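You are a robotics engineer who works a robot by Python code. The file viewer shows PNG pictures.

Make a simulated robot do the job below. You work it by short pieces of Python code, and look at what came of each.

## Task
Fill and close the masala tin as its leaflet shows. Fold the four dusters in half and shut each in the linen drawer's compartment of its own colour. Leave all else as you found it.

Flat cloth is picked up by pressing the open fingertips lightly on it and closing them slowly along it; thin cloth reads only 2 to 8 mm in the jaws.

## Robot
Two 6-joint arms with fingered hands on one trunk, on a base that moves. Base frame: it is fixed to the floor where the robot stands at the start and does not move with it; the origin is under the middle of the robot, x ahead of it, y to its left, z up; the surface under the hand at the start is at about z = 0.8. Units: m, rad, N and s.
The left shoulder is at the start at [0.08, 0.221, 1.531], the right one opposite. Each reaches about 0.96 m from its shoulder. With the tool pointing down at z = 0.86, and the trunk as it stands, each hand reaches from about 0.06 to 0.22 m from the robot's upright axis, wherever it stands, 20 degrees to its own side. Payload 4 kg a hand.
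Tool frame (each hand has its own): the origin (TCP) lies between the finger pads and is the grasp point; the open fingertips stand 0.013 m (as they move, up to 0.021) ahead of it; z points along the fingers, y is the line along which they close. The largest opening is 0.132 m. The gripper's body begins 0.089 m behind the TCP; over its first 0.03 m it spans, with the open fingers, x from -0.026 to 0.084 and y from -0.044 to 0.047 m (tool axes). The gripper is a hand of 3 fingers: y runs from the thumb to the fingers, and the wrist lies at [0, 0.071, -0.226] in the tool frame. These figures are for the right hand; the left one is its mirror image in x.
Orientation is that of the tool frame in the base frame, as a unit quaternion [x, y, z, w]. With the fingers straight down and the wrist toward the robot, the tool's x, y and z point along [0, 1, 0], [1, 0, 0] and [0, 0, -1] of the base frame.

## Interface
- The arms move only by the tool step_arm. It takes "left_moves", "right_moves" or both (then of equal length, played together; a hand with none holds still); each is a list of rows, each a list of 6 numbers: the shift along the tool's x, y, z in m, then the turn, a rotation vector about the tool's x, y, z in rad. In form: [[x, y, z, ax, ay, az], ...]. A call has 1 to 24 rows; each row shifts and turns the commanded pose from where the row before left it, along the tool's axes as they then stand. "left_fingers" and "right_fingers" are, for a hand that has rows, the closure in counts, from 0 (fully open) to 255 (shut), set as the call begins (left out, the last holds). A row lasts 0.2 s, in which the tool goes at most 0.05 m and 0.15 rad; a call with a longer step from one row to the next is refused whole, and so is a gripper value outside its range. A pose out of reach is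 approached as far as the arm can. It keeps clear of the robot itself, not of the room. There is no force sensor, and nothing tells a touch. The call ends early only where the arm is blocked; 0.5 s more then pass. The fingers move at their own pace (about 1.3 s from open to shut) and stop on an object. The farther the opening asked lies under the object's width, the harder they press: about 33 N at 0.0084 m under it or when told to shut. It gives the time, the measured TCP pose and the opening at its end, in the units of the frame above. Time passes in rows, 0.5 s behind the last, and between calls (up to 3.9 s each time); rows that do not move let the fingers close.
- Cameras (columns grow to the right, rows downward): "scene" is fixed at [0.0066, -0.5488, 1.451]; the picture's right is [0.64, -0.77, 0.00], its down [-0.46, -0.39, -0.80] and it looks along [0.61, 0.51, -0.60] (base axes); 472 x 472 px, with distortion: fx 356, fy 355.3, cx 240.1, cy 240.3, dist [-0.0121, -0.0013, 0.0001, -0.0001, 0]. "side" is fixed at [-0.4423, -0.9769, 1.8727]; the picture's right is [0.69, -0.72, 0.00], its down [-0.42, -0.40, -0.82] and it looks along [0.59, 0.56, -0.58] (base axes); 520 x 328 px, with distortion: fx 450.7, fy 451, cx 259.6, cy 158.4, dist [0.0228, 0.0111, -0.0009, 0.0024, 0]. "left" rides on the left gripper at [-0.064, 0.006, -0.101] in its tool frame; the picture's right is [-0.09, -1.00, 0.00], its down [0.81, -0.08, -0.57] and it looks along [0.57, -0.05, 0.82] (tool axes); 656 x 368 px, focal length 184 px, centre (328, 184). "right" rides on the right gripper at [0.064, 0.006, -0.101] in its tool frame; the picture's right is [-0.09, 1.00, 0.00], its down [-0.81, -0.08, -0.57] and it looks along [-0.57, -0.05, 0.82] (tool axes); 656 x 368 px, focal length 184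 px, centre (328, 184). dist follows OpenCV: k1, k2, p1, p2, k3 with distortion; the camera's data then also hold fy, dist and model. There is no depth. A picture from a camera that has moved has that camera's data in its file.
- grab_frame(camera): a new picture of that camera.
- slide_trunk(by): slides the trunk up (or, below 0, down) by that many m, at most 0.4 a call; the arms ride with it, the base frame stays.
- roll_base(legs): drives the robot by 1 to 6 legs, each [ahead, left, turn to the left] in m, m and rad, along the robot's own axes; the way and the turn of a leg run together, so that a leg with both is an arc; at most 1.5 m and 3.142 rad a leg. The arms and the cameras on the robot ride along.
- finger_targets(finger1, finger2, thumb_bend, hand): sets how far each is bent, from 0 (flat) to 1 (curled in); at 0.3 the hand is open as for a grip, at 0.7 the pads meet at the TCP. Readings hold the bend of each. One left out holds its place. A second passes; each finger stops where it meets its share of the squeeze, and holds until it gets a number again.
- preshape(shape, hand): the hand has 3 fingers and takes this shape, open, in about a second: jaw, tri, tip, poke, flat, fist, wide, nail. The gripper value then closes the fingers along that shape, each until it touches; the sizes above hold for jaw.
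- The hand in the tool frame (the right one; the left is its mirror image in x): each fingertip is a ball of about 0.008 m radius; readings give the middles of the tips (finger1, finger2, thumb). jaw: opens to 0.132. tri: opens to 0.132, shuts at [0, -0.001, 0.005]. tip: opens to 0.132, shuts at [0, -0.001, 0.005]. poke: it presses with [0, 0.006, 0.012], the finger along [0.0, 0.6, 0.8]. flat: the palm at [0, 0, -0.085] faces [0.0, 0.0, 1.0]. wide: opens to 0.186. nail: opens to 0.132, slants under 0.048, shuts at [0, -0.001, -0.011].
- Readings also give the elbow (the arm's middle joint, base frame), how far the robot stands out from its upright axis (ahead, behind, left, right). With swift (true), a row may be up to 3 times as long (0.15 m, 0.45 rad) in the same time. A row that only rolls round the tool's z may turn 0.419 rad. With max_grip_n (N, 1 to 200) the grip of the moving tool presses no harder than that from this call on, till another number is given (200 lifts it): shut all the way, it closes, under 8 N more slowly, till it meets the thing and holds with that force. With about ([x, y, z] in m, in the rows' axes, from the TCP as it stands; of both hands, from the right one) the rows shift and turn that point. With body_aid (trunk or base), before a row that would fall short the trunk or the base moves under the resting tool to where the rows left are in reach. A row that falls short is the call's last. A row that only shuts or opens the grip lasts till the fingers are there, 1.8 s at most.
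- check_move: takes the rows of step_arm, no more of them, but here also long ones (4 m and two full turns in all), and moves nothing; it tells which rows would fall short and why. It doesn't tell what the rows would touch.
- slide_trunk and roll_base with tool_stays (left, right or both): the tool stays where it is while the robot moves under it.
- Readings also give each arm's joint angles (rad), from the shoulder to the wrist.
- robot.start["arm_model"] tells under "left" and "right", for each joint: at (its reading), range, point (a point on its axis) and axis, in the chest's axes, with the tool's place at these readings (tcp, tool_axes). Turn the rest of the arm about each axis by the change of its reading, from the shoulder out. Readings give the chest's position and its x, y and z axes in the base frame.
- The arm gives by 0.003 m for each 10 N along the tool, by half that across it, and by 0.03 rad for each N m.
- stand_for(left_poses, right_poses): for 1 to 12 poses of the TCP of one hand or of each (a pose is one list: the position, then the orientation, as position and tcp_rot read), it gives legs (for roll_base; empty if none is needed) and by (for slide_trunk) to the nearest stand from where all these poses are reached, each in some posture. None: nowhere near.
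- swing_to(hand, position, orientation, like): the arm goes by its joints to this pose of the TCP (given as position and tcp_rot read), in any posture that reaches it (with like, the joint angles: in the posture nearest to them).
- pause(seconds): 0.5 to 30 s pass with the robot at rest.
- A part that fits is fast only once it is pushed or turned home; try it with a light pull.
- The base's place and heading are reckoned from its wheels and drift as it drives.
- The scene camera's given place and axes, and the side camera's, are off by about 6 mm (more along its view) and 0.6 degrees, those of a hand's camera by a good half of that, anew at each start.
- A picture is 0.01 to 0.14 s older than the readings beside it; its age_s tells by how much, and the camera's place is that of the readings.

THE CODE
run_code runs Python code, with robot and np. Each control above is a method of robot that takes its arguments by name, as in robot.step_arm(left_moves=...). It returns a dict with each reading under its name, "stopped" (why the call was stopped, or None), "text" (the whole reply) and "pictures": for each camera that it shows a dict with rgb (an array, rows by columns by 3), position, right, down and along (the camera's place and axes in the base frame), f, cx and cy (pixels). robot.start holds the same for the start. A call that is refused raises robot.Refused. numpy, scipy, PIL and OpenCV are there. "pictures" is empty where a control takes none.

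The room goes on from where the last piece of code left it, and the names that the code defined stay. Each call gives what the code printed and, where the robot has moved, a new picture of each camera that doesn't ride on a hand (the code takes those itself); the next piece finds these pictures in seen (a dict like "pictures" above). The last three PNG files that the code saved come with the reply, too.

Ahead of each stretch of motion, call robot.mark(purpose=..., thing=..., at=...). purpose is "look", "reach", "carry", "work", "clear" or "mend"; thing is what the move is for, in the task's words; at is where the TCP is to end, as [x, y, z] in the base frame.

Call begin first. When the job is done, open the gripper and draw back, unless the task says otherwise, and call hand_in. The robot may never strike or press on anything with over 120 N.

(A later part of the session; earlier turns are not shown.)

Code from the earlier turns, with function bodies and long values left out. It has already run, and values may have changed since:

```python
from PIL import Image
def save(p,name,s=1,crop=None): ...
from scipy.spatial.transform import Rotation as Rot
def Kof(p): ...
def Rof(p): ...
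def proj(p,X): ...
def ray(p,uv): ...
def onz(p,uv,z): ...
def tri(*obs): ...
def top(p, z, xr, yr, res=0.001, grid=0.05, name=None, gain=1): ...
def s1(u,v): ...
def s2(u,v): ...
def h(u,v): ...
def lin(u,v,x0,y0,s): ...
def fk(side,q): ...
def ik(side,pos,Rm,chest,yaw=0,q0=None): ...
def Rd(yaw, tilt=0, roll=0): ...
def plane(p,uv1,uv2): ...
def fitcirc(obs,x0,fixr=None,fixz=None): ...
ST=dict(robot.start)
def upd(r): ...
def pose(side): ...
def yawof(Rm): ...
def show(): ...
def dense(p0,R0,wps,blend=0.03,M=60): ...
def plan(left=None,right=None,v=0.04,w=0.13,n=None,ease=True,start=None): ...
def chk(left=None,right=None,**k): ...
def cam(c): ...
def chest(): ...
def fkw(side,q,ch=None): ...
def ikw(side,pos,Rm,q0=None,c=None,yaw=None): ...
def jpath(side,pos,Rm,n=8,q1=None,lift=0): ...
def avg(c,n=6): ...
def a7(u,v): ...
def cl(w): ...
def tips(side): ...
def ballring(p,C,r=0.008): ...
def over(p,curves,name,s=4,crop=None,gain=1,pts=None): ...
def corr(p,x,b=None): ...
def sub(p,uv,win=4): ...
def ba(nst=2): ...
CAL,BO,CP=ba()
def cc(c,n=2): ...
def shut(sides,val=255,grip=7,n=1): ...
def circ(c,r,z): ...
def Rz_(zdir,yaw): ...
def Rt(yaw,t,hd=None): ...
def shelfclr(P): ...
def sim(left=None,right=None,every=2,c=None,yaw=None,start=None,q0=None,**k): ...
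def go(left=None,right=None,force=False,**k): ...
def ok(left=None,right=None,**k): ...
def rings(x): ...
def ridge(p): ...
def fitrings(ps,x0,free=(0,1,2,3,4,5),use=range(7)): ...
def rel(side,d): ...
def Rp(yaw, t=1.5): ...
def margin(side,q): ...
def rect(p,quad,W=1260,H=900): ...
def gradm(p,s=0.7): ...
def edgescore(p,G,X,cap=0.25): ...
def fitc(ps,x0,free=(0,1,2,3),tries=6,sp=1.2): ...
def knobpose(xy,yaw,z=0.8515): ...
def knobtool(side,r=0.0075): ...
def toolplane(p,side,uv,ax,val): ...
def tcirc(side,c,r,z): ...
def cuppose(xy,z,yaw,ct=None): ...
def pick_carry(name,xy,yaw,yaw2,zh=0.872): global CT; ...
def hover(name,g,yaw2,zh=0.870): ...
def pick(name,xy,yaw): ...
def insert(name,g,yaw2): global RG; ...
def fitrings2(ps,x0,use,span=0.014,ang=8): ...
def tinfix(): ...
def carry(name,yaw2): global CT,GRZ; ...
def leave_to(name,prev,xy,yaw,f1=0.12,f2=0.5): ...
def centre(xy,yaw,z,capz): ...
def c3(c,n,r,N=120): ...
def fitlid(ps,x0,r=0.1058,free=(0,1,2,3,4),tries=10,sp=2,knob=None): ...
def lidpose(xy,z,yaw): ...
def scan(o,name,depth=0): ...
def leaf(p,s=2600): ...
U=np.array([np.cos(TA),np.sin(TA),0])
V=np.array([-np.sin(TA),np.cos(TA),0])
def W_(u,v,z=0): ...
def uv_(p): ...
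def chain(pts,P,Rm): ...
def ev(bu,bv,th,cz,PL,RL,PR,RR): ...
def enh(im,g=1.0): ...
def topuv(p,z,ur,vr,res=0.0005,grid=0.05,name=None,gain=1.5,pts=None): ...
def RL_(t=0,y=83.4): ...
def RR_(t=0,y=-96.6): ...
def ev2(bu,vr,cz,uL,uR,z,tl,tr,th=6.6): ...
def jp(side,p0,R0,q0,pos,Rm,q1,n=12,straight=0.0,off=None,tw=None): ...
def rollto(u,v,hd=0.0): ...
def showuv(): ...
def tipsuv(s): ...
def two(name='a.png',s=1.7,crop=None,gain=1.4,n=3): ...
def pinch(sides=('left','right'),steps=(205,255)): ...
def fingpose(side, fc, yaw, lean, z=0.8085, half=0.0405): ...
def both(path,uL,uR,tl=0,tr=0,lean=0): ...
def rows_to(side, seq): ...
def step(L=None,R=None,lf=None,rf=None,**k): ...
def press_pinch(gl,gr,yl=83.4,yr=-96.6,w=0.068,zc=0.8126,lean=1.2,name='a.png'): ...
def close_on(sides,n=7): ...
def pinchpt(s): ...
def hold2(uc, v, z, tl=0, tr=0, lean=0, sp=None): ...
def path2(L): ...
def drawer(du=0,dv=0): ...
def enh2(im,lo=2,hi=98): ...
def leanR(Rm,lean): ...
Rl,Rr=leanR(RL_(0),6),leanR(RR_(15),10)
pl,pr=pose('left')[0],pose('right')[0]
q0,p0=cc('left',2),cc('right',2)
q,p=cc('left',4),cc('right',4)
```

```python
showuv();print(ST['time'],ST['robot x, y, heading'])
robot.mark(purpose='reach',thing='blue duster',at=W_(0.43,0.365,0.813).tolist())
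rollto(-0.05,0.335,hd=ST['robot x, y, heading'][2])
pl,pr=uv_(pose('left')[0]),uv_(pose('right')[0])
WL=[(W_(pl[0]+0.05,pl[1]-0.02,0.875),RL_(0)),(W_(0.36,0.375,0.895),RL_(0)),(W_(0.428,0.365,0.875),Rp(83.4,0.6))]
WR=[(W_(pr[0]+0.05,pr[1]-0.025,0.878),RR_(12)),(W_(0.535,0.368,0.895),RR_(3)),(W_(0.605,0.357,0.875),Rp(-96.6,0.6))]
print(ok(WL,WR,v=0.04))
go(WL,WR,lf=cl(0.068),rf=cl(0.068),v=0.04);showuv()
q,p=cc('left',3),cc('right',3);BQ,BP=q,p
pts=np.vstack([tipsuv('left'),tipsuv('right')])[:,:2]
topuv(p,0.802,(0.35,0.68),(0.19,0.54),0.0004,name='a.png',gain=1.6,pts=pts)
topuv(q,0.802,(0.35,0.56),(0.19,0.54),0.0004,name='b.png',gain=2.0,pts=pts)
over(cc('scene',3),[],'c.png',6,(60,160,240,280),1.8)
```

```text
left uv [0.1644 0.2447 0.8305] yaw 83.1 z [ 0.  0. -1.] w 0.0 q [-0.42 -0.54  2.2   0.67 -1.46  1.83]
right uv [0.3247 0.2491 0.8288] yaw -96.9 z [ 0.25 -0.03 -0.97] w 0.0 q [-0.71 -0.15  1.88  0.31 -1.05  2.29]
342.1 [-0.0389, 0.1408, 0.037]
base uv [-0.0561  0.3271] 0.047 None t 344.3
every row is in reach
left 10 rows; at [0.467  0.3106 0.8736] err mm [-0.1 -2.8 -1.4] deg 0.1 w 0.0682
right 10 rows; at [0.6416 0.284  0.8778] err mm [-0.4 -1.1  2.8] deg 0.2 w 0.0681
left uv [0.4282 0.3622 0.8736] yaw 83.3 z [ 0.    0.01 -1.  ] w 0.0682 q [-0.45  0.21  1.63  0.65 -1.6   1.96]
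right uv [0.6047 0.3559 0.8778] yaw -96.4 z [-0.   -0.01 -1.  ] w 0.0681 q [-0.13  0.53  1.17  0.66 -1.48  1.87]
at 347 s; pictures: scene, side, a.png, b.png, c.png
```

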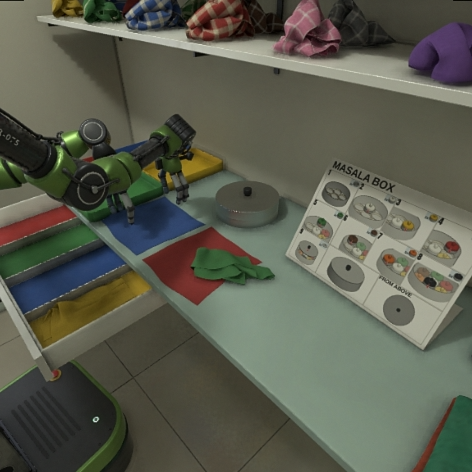

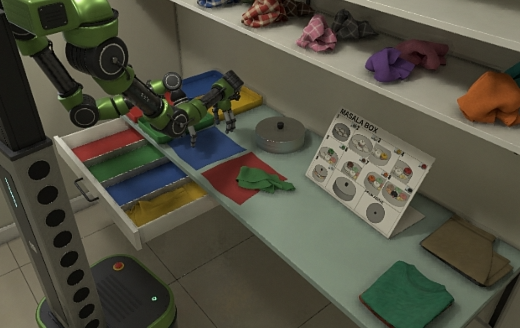

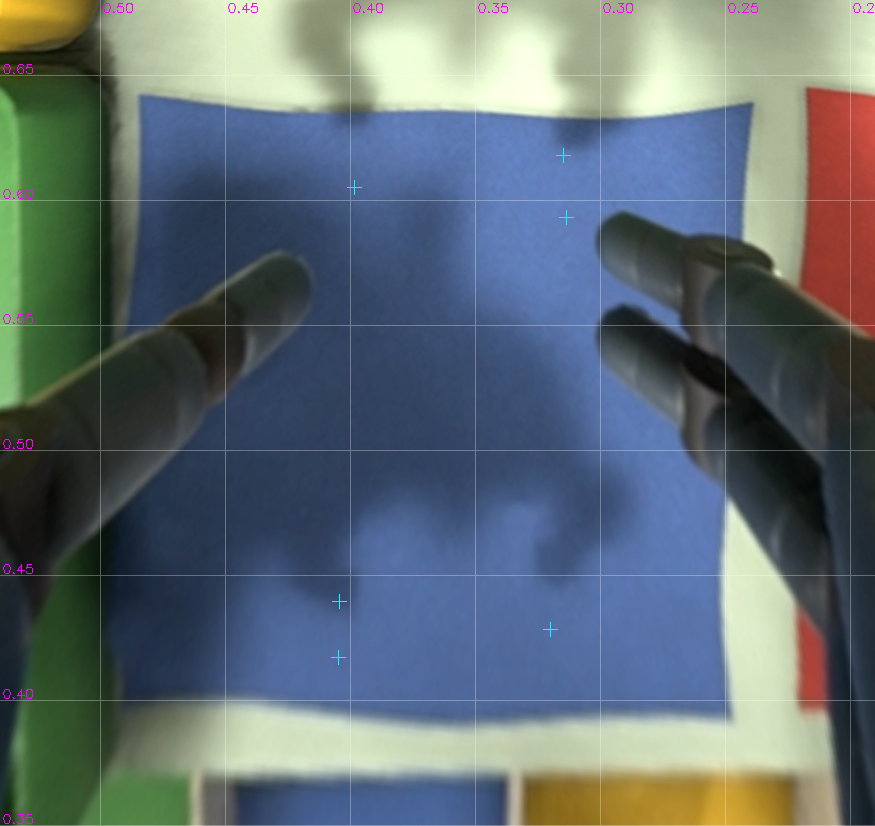

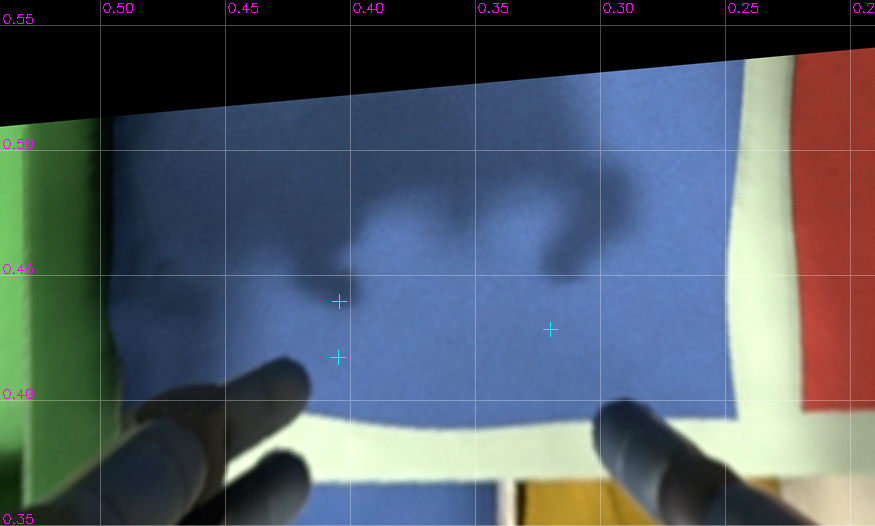

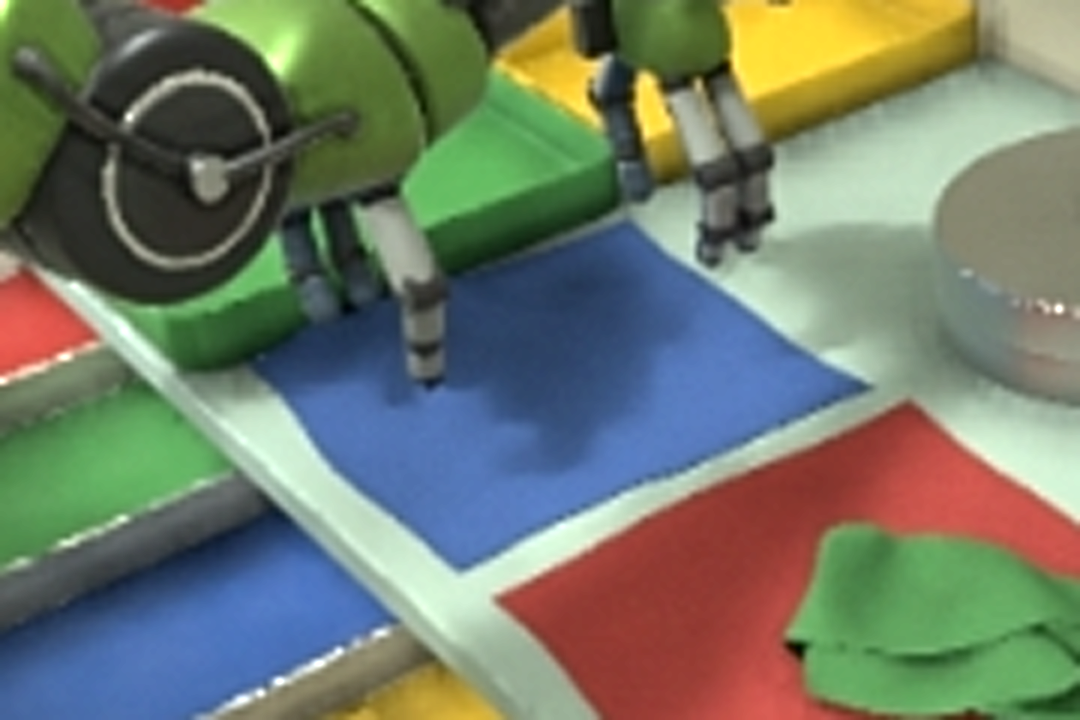

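```python
robot.mark(purpose='reach',thing='blue duster',at=W_(0.421,0.3725,0.8132).tolist())
sd=press_pinch((0.4215,0.3725),(0.604,0.3635),yl=84,yr=-96,zc=0.8131,lean=0.7)
def gather(sides,b=0.655):
    for s in sides:
        upd(robot.finger_targets(finger1=b,finger2=b,thumb_bend=b,hand=s))
        print(s,'t',ST['time'],ST[s+'_bend'],'z',pose(s)[0][2],ST[s+'_fingertips'])
robot.mark(purpose='work',thing='blue duster (fold in half)',at=W_(0.421,0.3725,0.8132).tolist())
gather(['right','left'])
print([(s,ST[s+'_fingertips']) for s in sd])
q,p=two('c.png',2.4,(110,0,560,250),1.7,1)
topuv(p,0.802,(0.35,0.68),(0.19,0.54),0.0004,name='a.png',gain=1.6)
topuv(q,0.802,(0.35,0.56),(0.19,0.54),0.0004,name='b.png',gain=2.0)
```

```text
left 6 rows; at [0.462  0.3215 0.8162] err mm [ 0.5 -0.1  3.1] deg 0.3 w 0.068
right 6 rows; at [0.6417 0.2938 0.8142] err mm [-0.1  2.1  1.1] deg 0.2 w 0.0674
left [[0.4324, 0.4147, 0.8123], [0.4099, 0.4149, 0.8121], [0.4228, 0.3301, 0.8117]]
right [[0.617, 0.3244, 0.81], [0.5921, 0.3233, 0.8097], [0.6039, 0.408, 0.8097]]
right t 350.7 [0.63, 0.64, 0.67] z 0.8158 [[0.0119, 0.0199, 0.0066], [-0.0122, 0.0182, 0.0049], [-0.0002, -0.0119, 0.0033]]
left t 351.7 [0.63, 0.63, 0.62] z 0.8155 [[-0.0125, 0.0192, 0.0059], [0.0118, 0.019, 0.0052], [-0.0002, -0.0222, 0.0041]]
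[('left', [[-0.0125, 0.0192, 0.0059], [0.0118, 0.019, 0.0052], [-0.0002, -0.0222, 0.0041]]), ('right', [[0.0119, 0.0199, 0.0066], [-0.0127, 0.0177, 0.0055], [-0.0001, -0.0105, 0.0024]])]
at 352 s; pictures: scene, side, c.png, a.png, b.png
```

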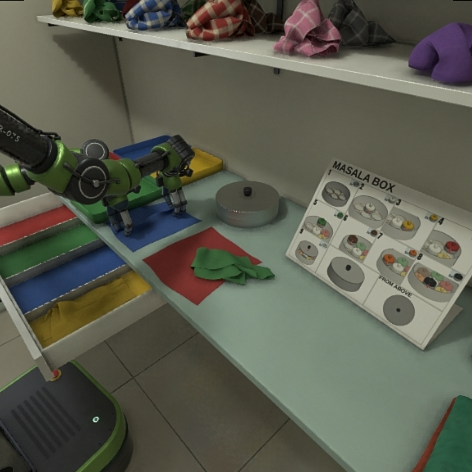

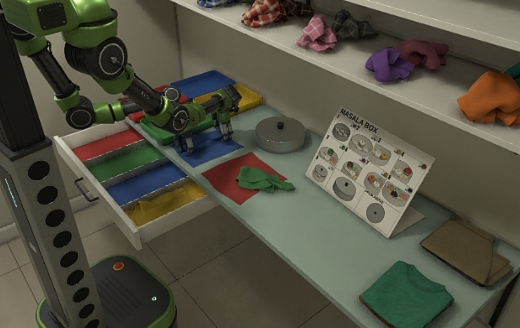

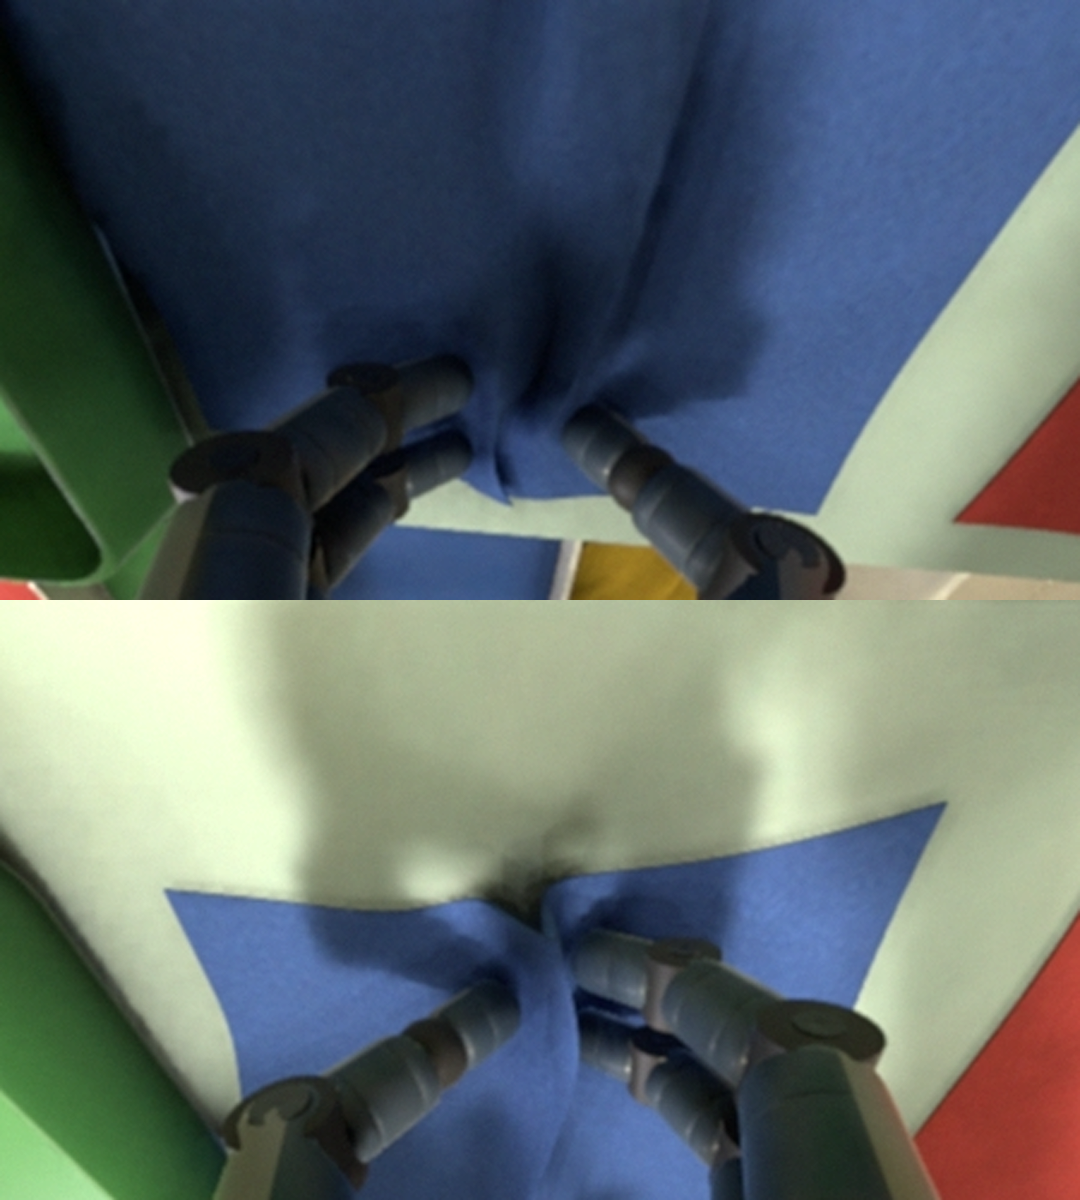

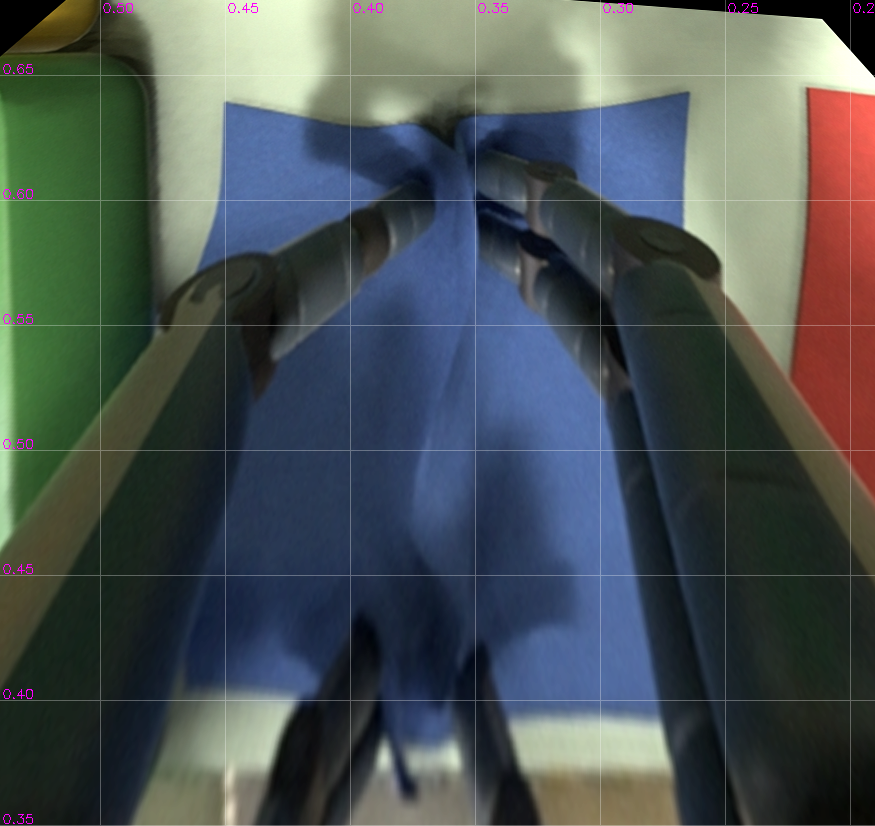

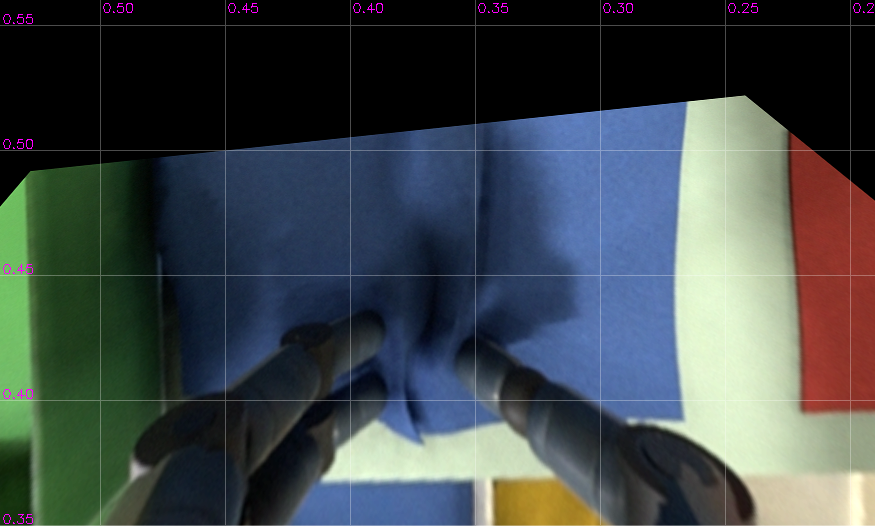

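```python
q,p=cc('left',4),cc('right',4);a=cc('scene',6)
Image.fromarray(enh(over(q,[],None,5,(20,0,260,250),2.6))).save('a.png')
Image.fromarray(enh(over(p,[],None,5,(0,60,260,300),1.8))).save('b.png')
Image.fromarray(np.vstack([over(x,[],None,7,(35,125,235,235),1.8) for x in (CP['S'],a)])).save('c.png')
```

```text
at 352 s; pictures: a.png, b.png, c.png
```

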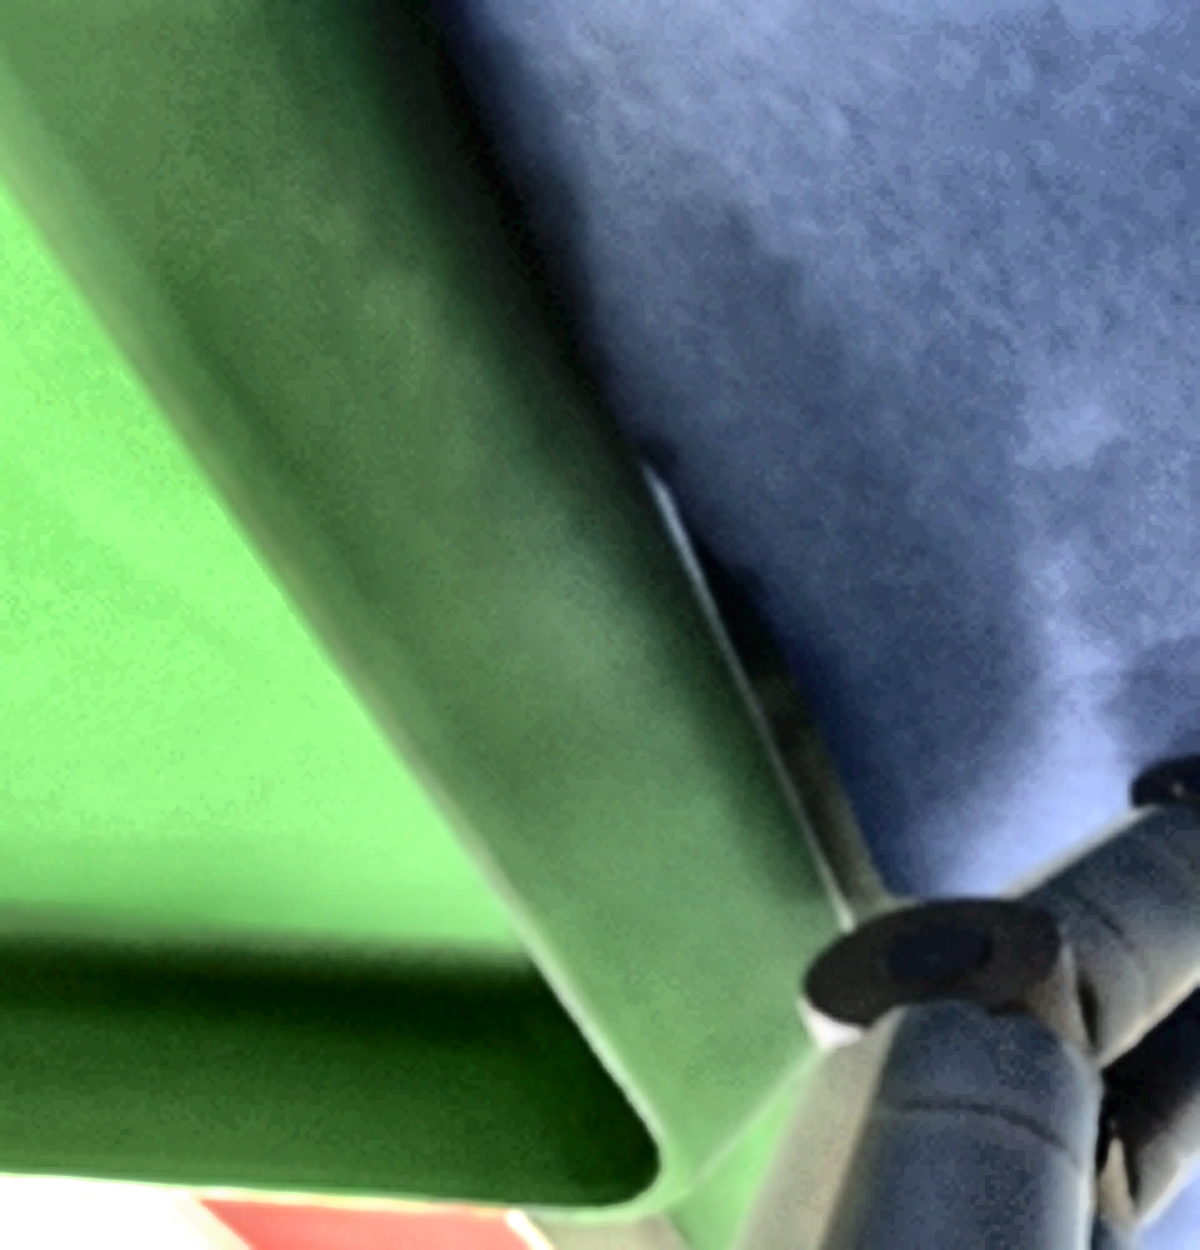

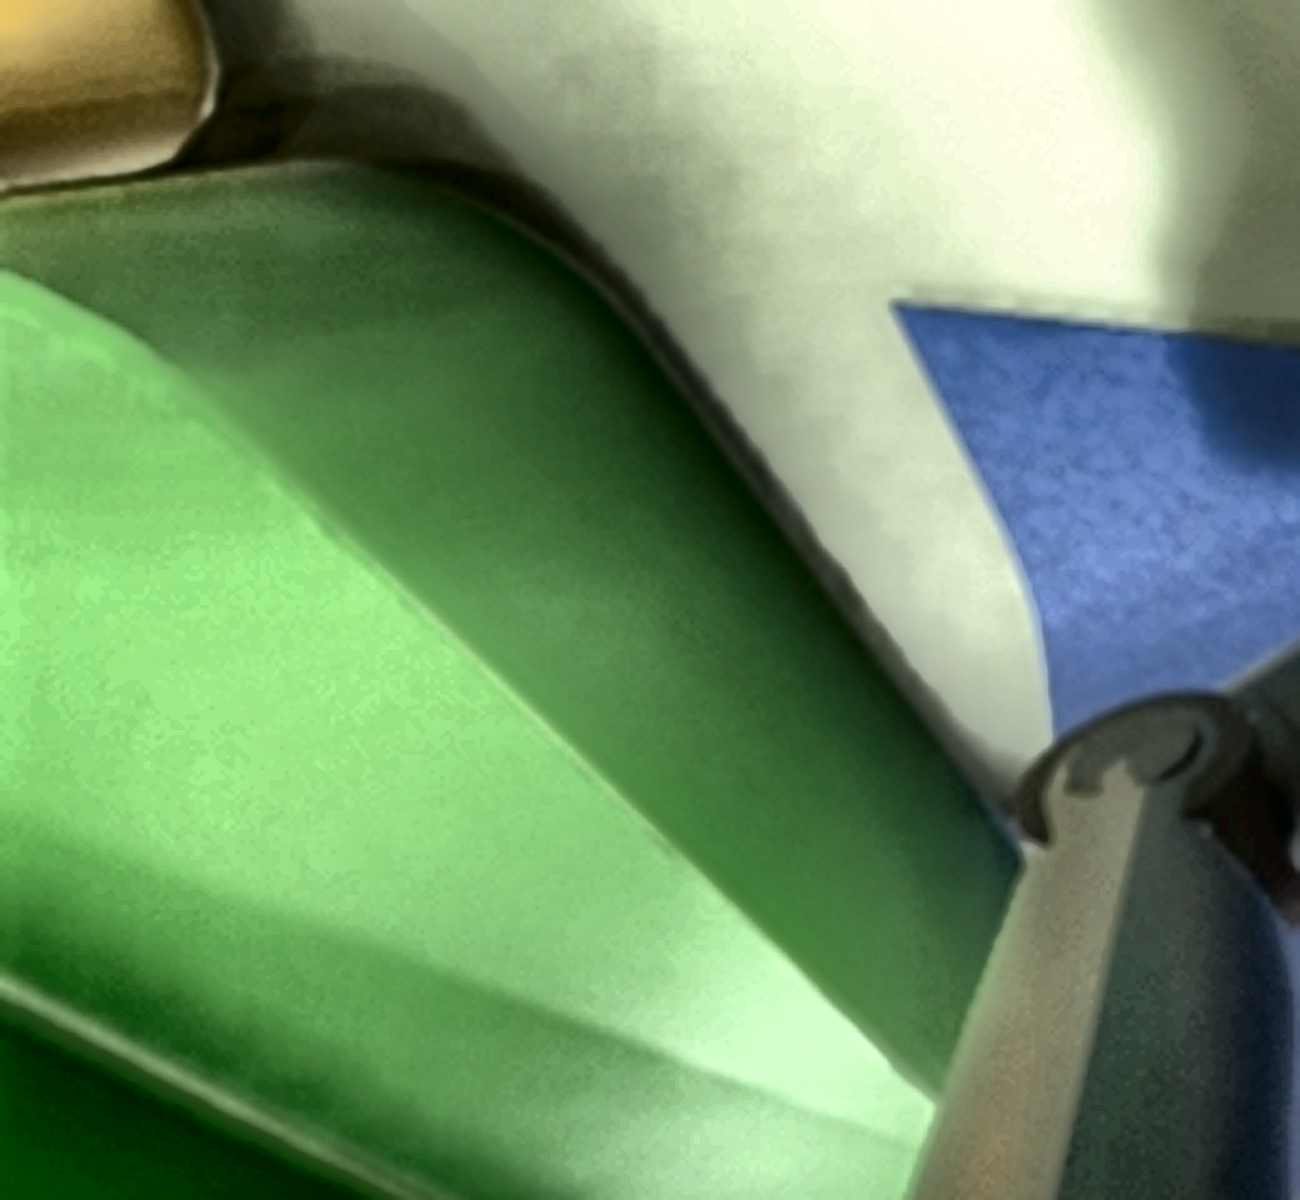

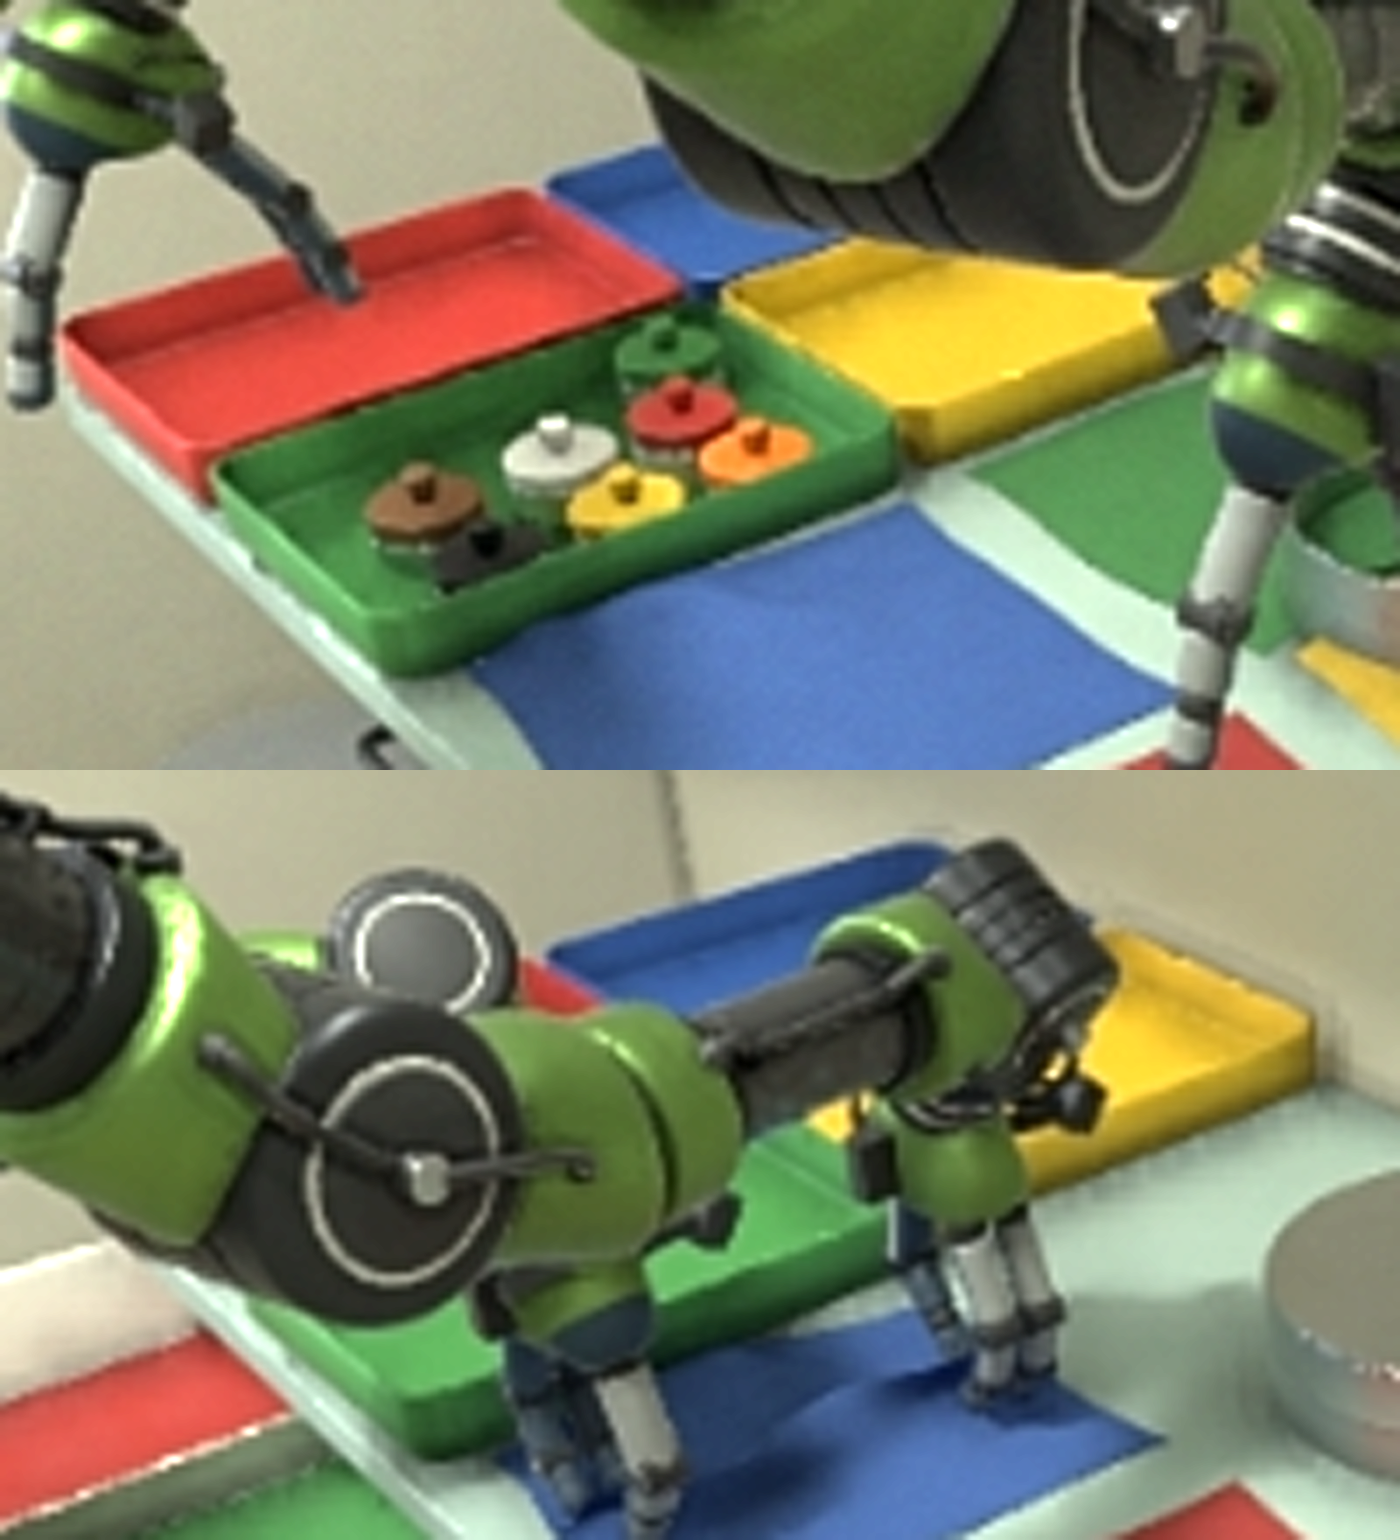

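```python
robot.mark(purpose='work',thing='blue duster (fold in half)',at=W_(0.421,0.46,0.89).tolist())
close_on(sd,n=5)
q,p=cc('left',1),cc('right',1)
Image.fromarray(np.vstack([over(q,[],None,2.4,(60,0,510,250),1.9),over(p,[],None,2.4,(60,0,510,250),1.6)])).save('a.png')
```

```text
left t 353.4 w 0.006 z 0.8146 [[-0.0119, 0.0146, 0.0037], [0.0119, 0.0137, 0.0053], [0.0, -0.0027, 0.0019]]
right t 353.4 w 0.008 z 0.8169 [[0.0123, 0.0165, 0.004], [-0.0127, 0.0128, 0.0054], [0.0004, -0.0027, 0.0002]]
at 354 s; pictures: scene, side, a.png
```

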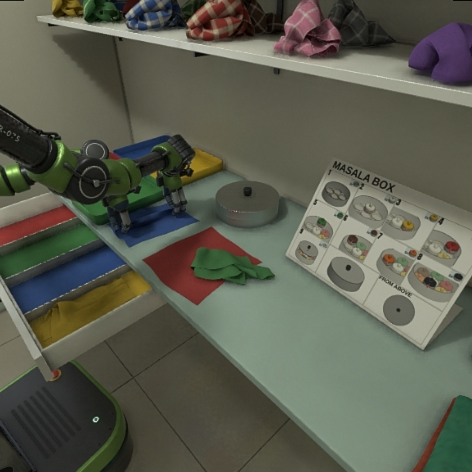

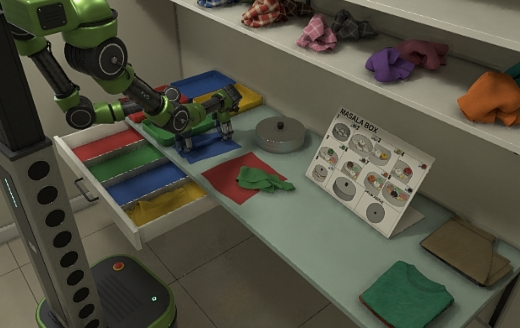

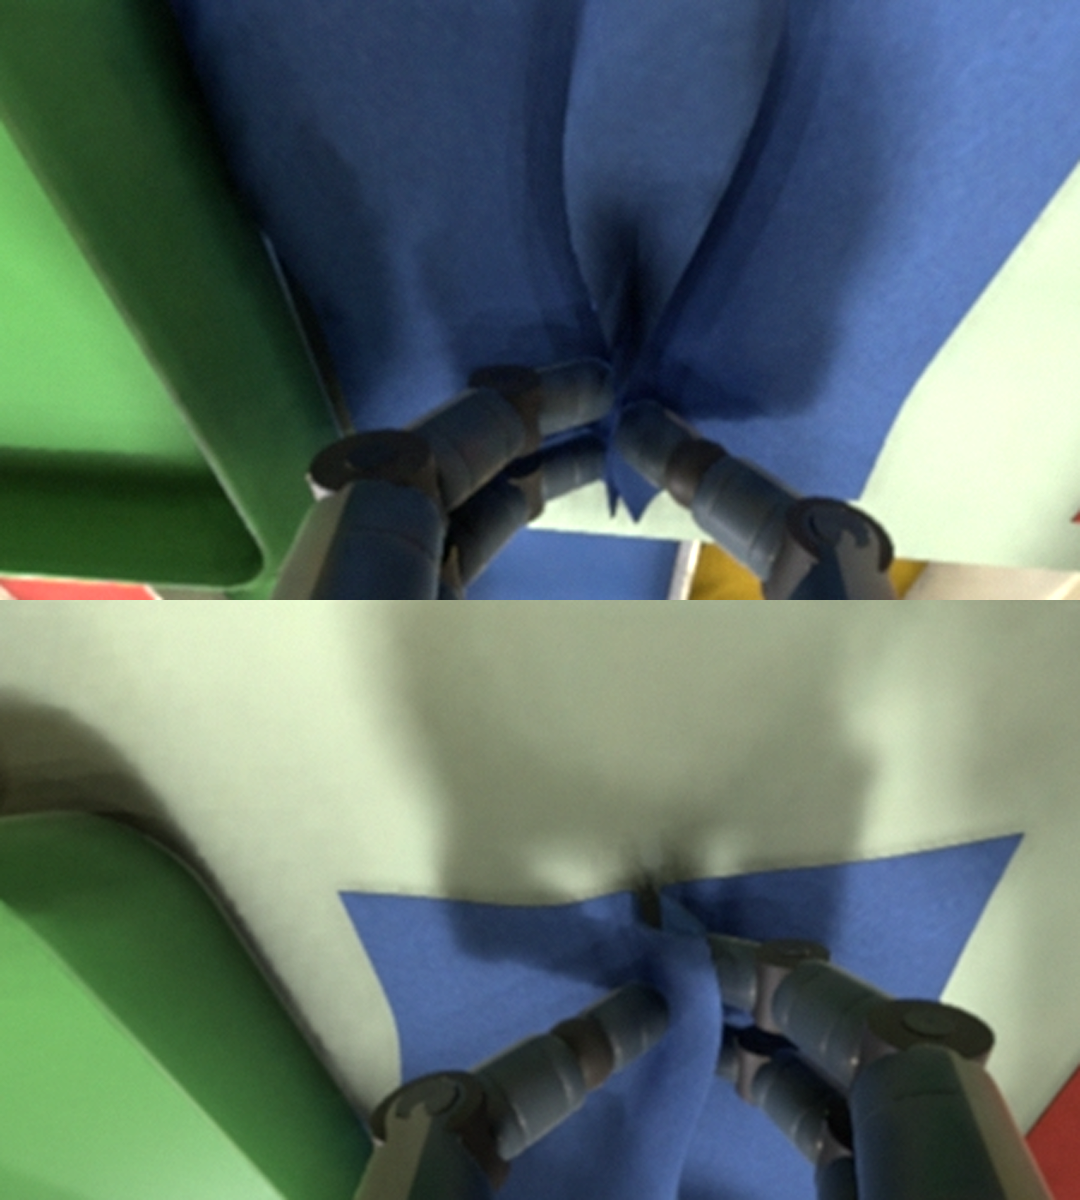

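```python
PP={s:pinchpt(s) for s in('left','right')};SP=0.182
def ppuv(s): p,Rm=pose(s);return uv_(p+Rm@pinchpt(s))
print(ppuv('left'),ppuv('right'))
WL,WR=path2([(0.513,v,z,0,0) for v,z in [(0.386,0.84),(0.412,0.868),(0.445,0.887),(0.464,0.893)]])
WL[0]=(WL[0][0]+V*0.005,WL[0][1]);WR[0]=(WR[0][0]-V*0.005,WR[0][1])
print(ok(WL,WR,v=0.018))
robot.mark(purpose='work',thing='blue duster (free its hem from the tray)',at=WL[-1][0].tolist())
go(WL,WR,v=0.018);showuv();print(ppuv('left'),ppuv('right'))
q,p=two('a.png',1.7,None,1.7,1)
Image.fromarray(np.hstack([over(cc('scene',2),[],None,5,(40,120,220,270),1.8),over(cc('side',2),[],None,6.25,(130,60,260,180),1.8)])).save('c.png')
```

```text
[0.421  0.3792 0.811 ] [0.6055 0.3577 0.8138]
every row is in reach
left 9 rows; at [0.4734 0.4047 0.897 ] err mm [ 1.5 -2.   0.4] deg 0.3 w 0.0061
right 9 rows; at [0.6528 0.3987 0.8915] err mm [-1.2  1.3 -4.7] deg 0.5 w 0.0075
left uv [0.4237 0.4564 0.897 ] yaw 83.1 z [ 0.  0. -1.] w 0.0061 q [-0.24  0.16  1.76  0.71 -1.79  1.85]
right uv [0.6026 0.4711 0.8915] yaw -96.8 z [-0.01  0.   -1.  ] w 0.0075 q [-0.31  0.67  0.96  0.63 -1.32  1.98]
[0.4238 0.4619 0.8936] [0.6026 0.4655 0.8882]
at 356 s; pictures: scene, side, a.png, c.png
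```

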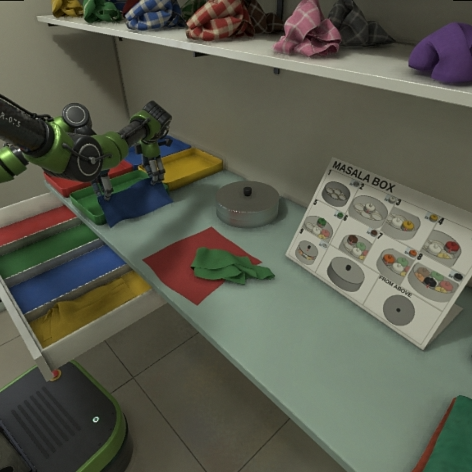

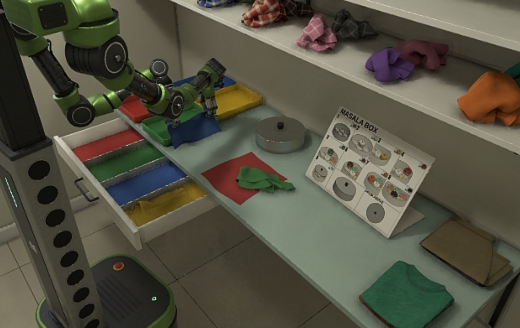

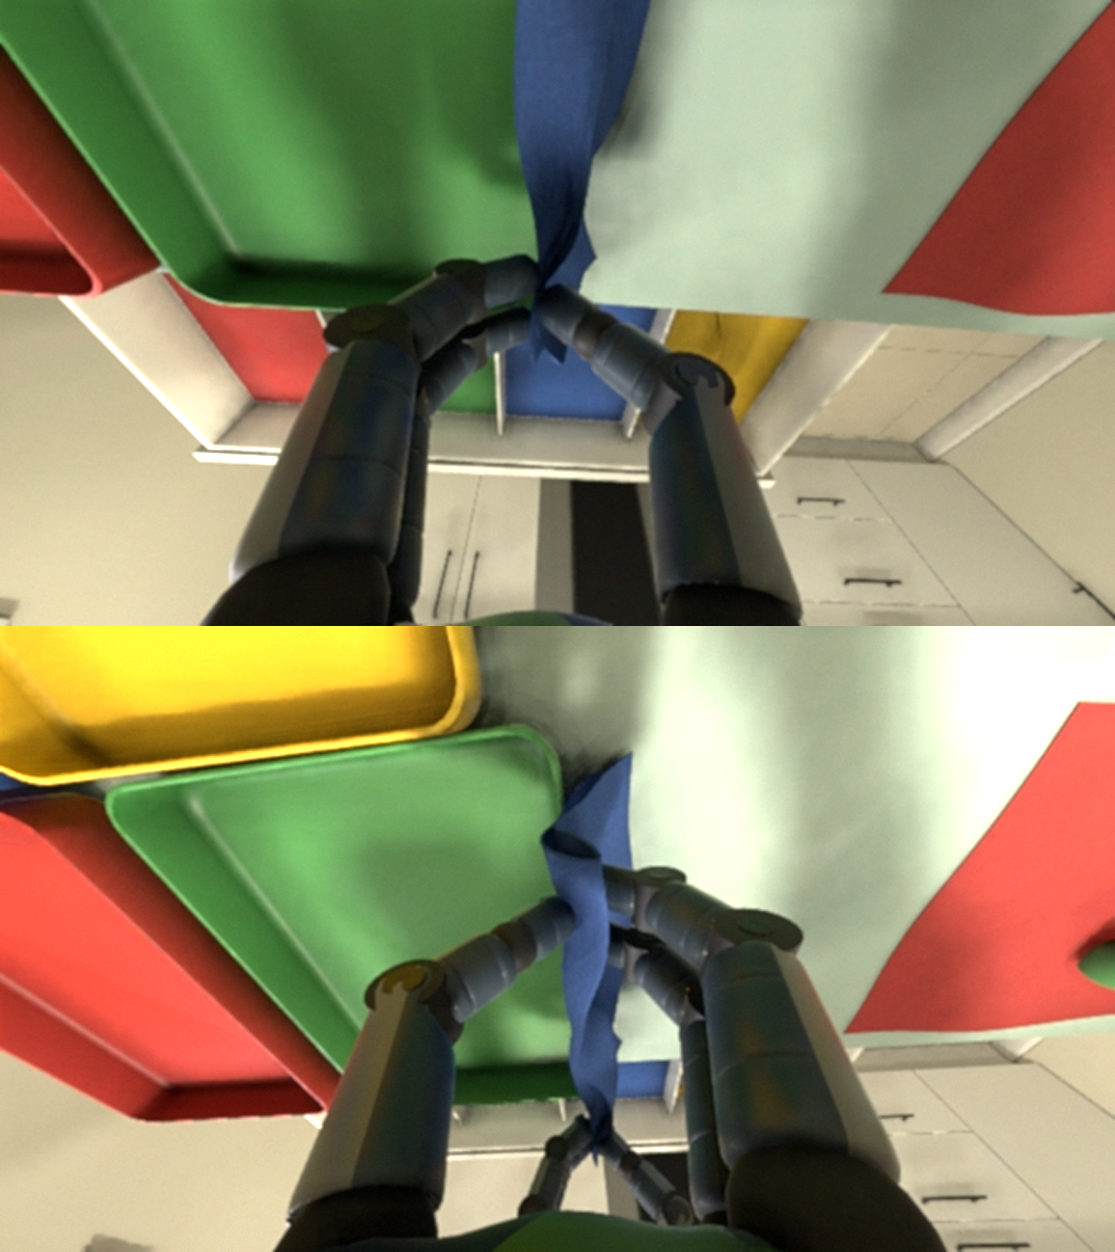

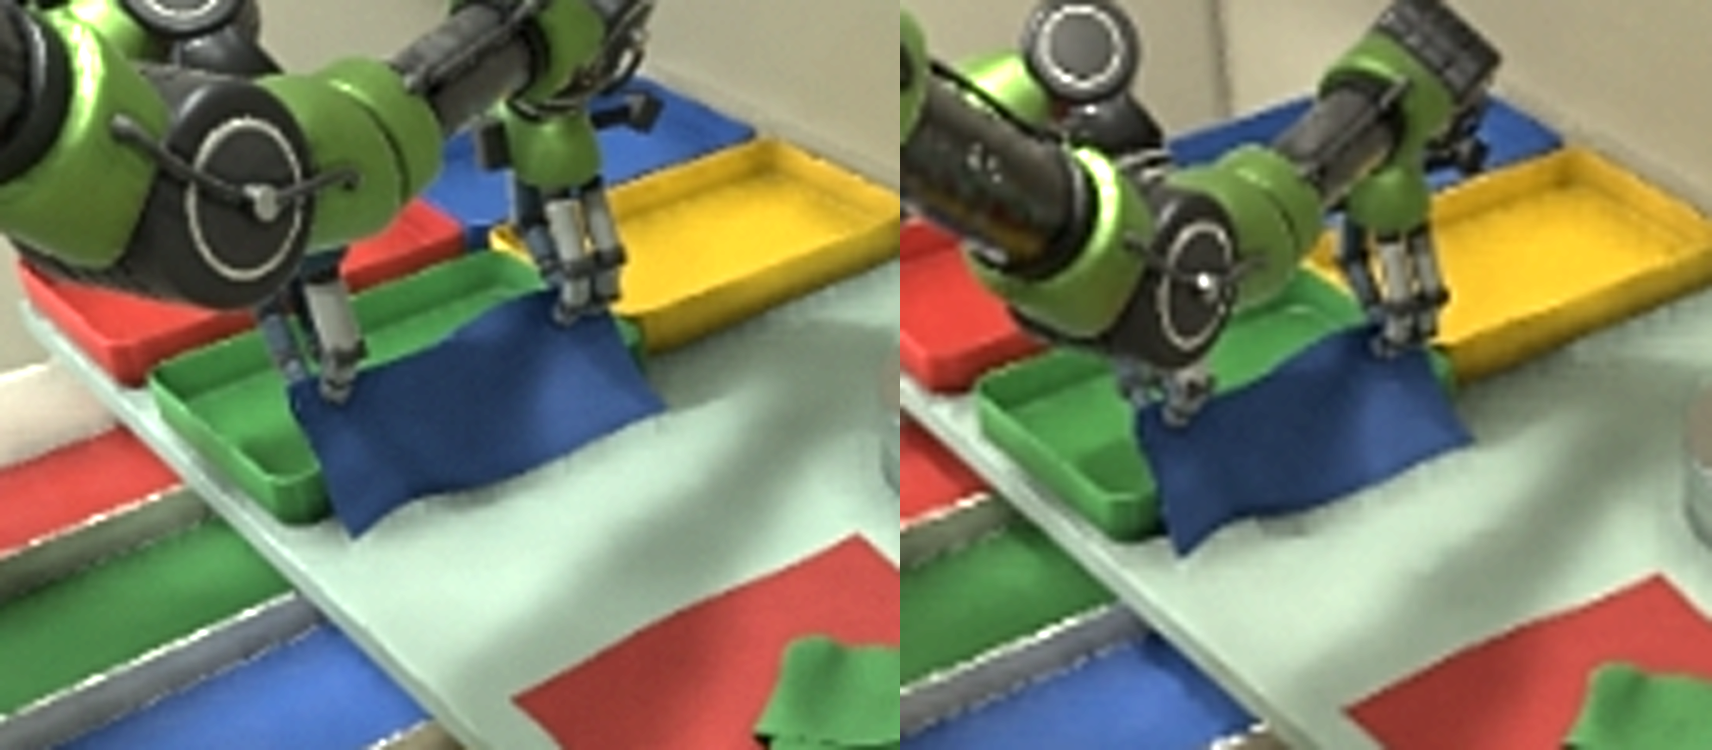

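```python
showuv();print(ppuv('left'),ppuv('right'))
q,p=two('a.png',s=1.7)
S=cc('scene',4);D=cc('side',4)
Image.fromarray(over(S,[],None,2.2,None,1.3)).save('b.png')
Image.fromarray(over(D,[],None,2.2,None,1.3)).save('c.png')
```

```text
left uv [0.4237 0.4564 0.897 ] yaw 83.1 z [ 0.  0. -1.] w 0.0061 q [-0.24  0.16  1.76  0.71 -1.79  1.85]
right uv [0.6026 0.4711 0.8915] yaw -96.8 z [-0.01  0.   -1.  ] w 0.0075 q [-0.31  0.67  0.96  0.63 -1.32  1.98]
[0.4238 0.4619 0.8936] [0.6026 0.4655 0.8882]
at 356 s; pictures: a.png, b.png, c.png
```

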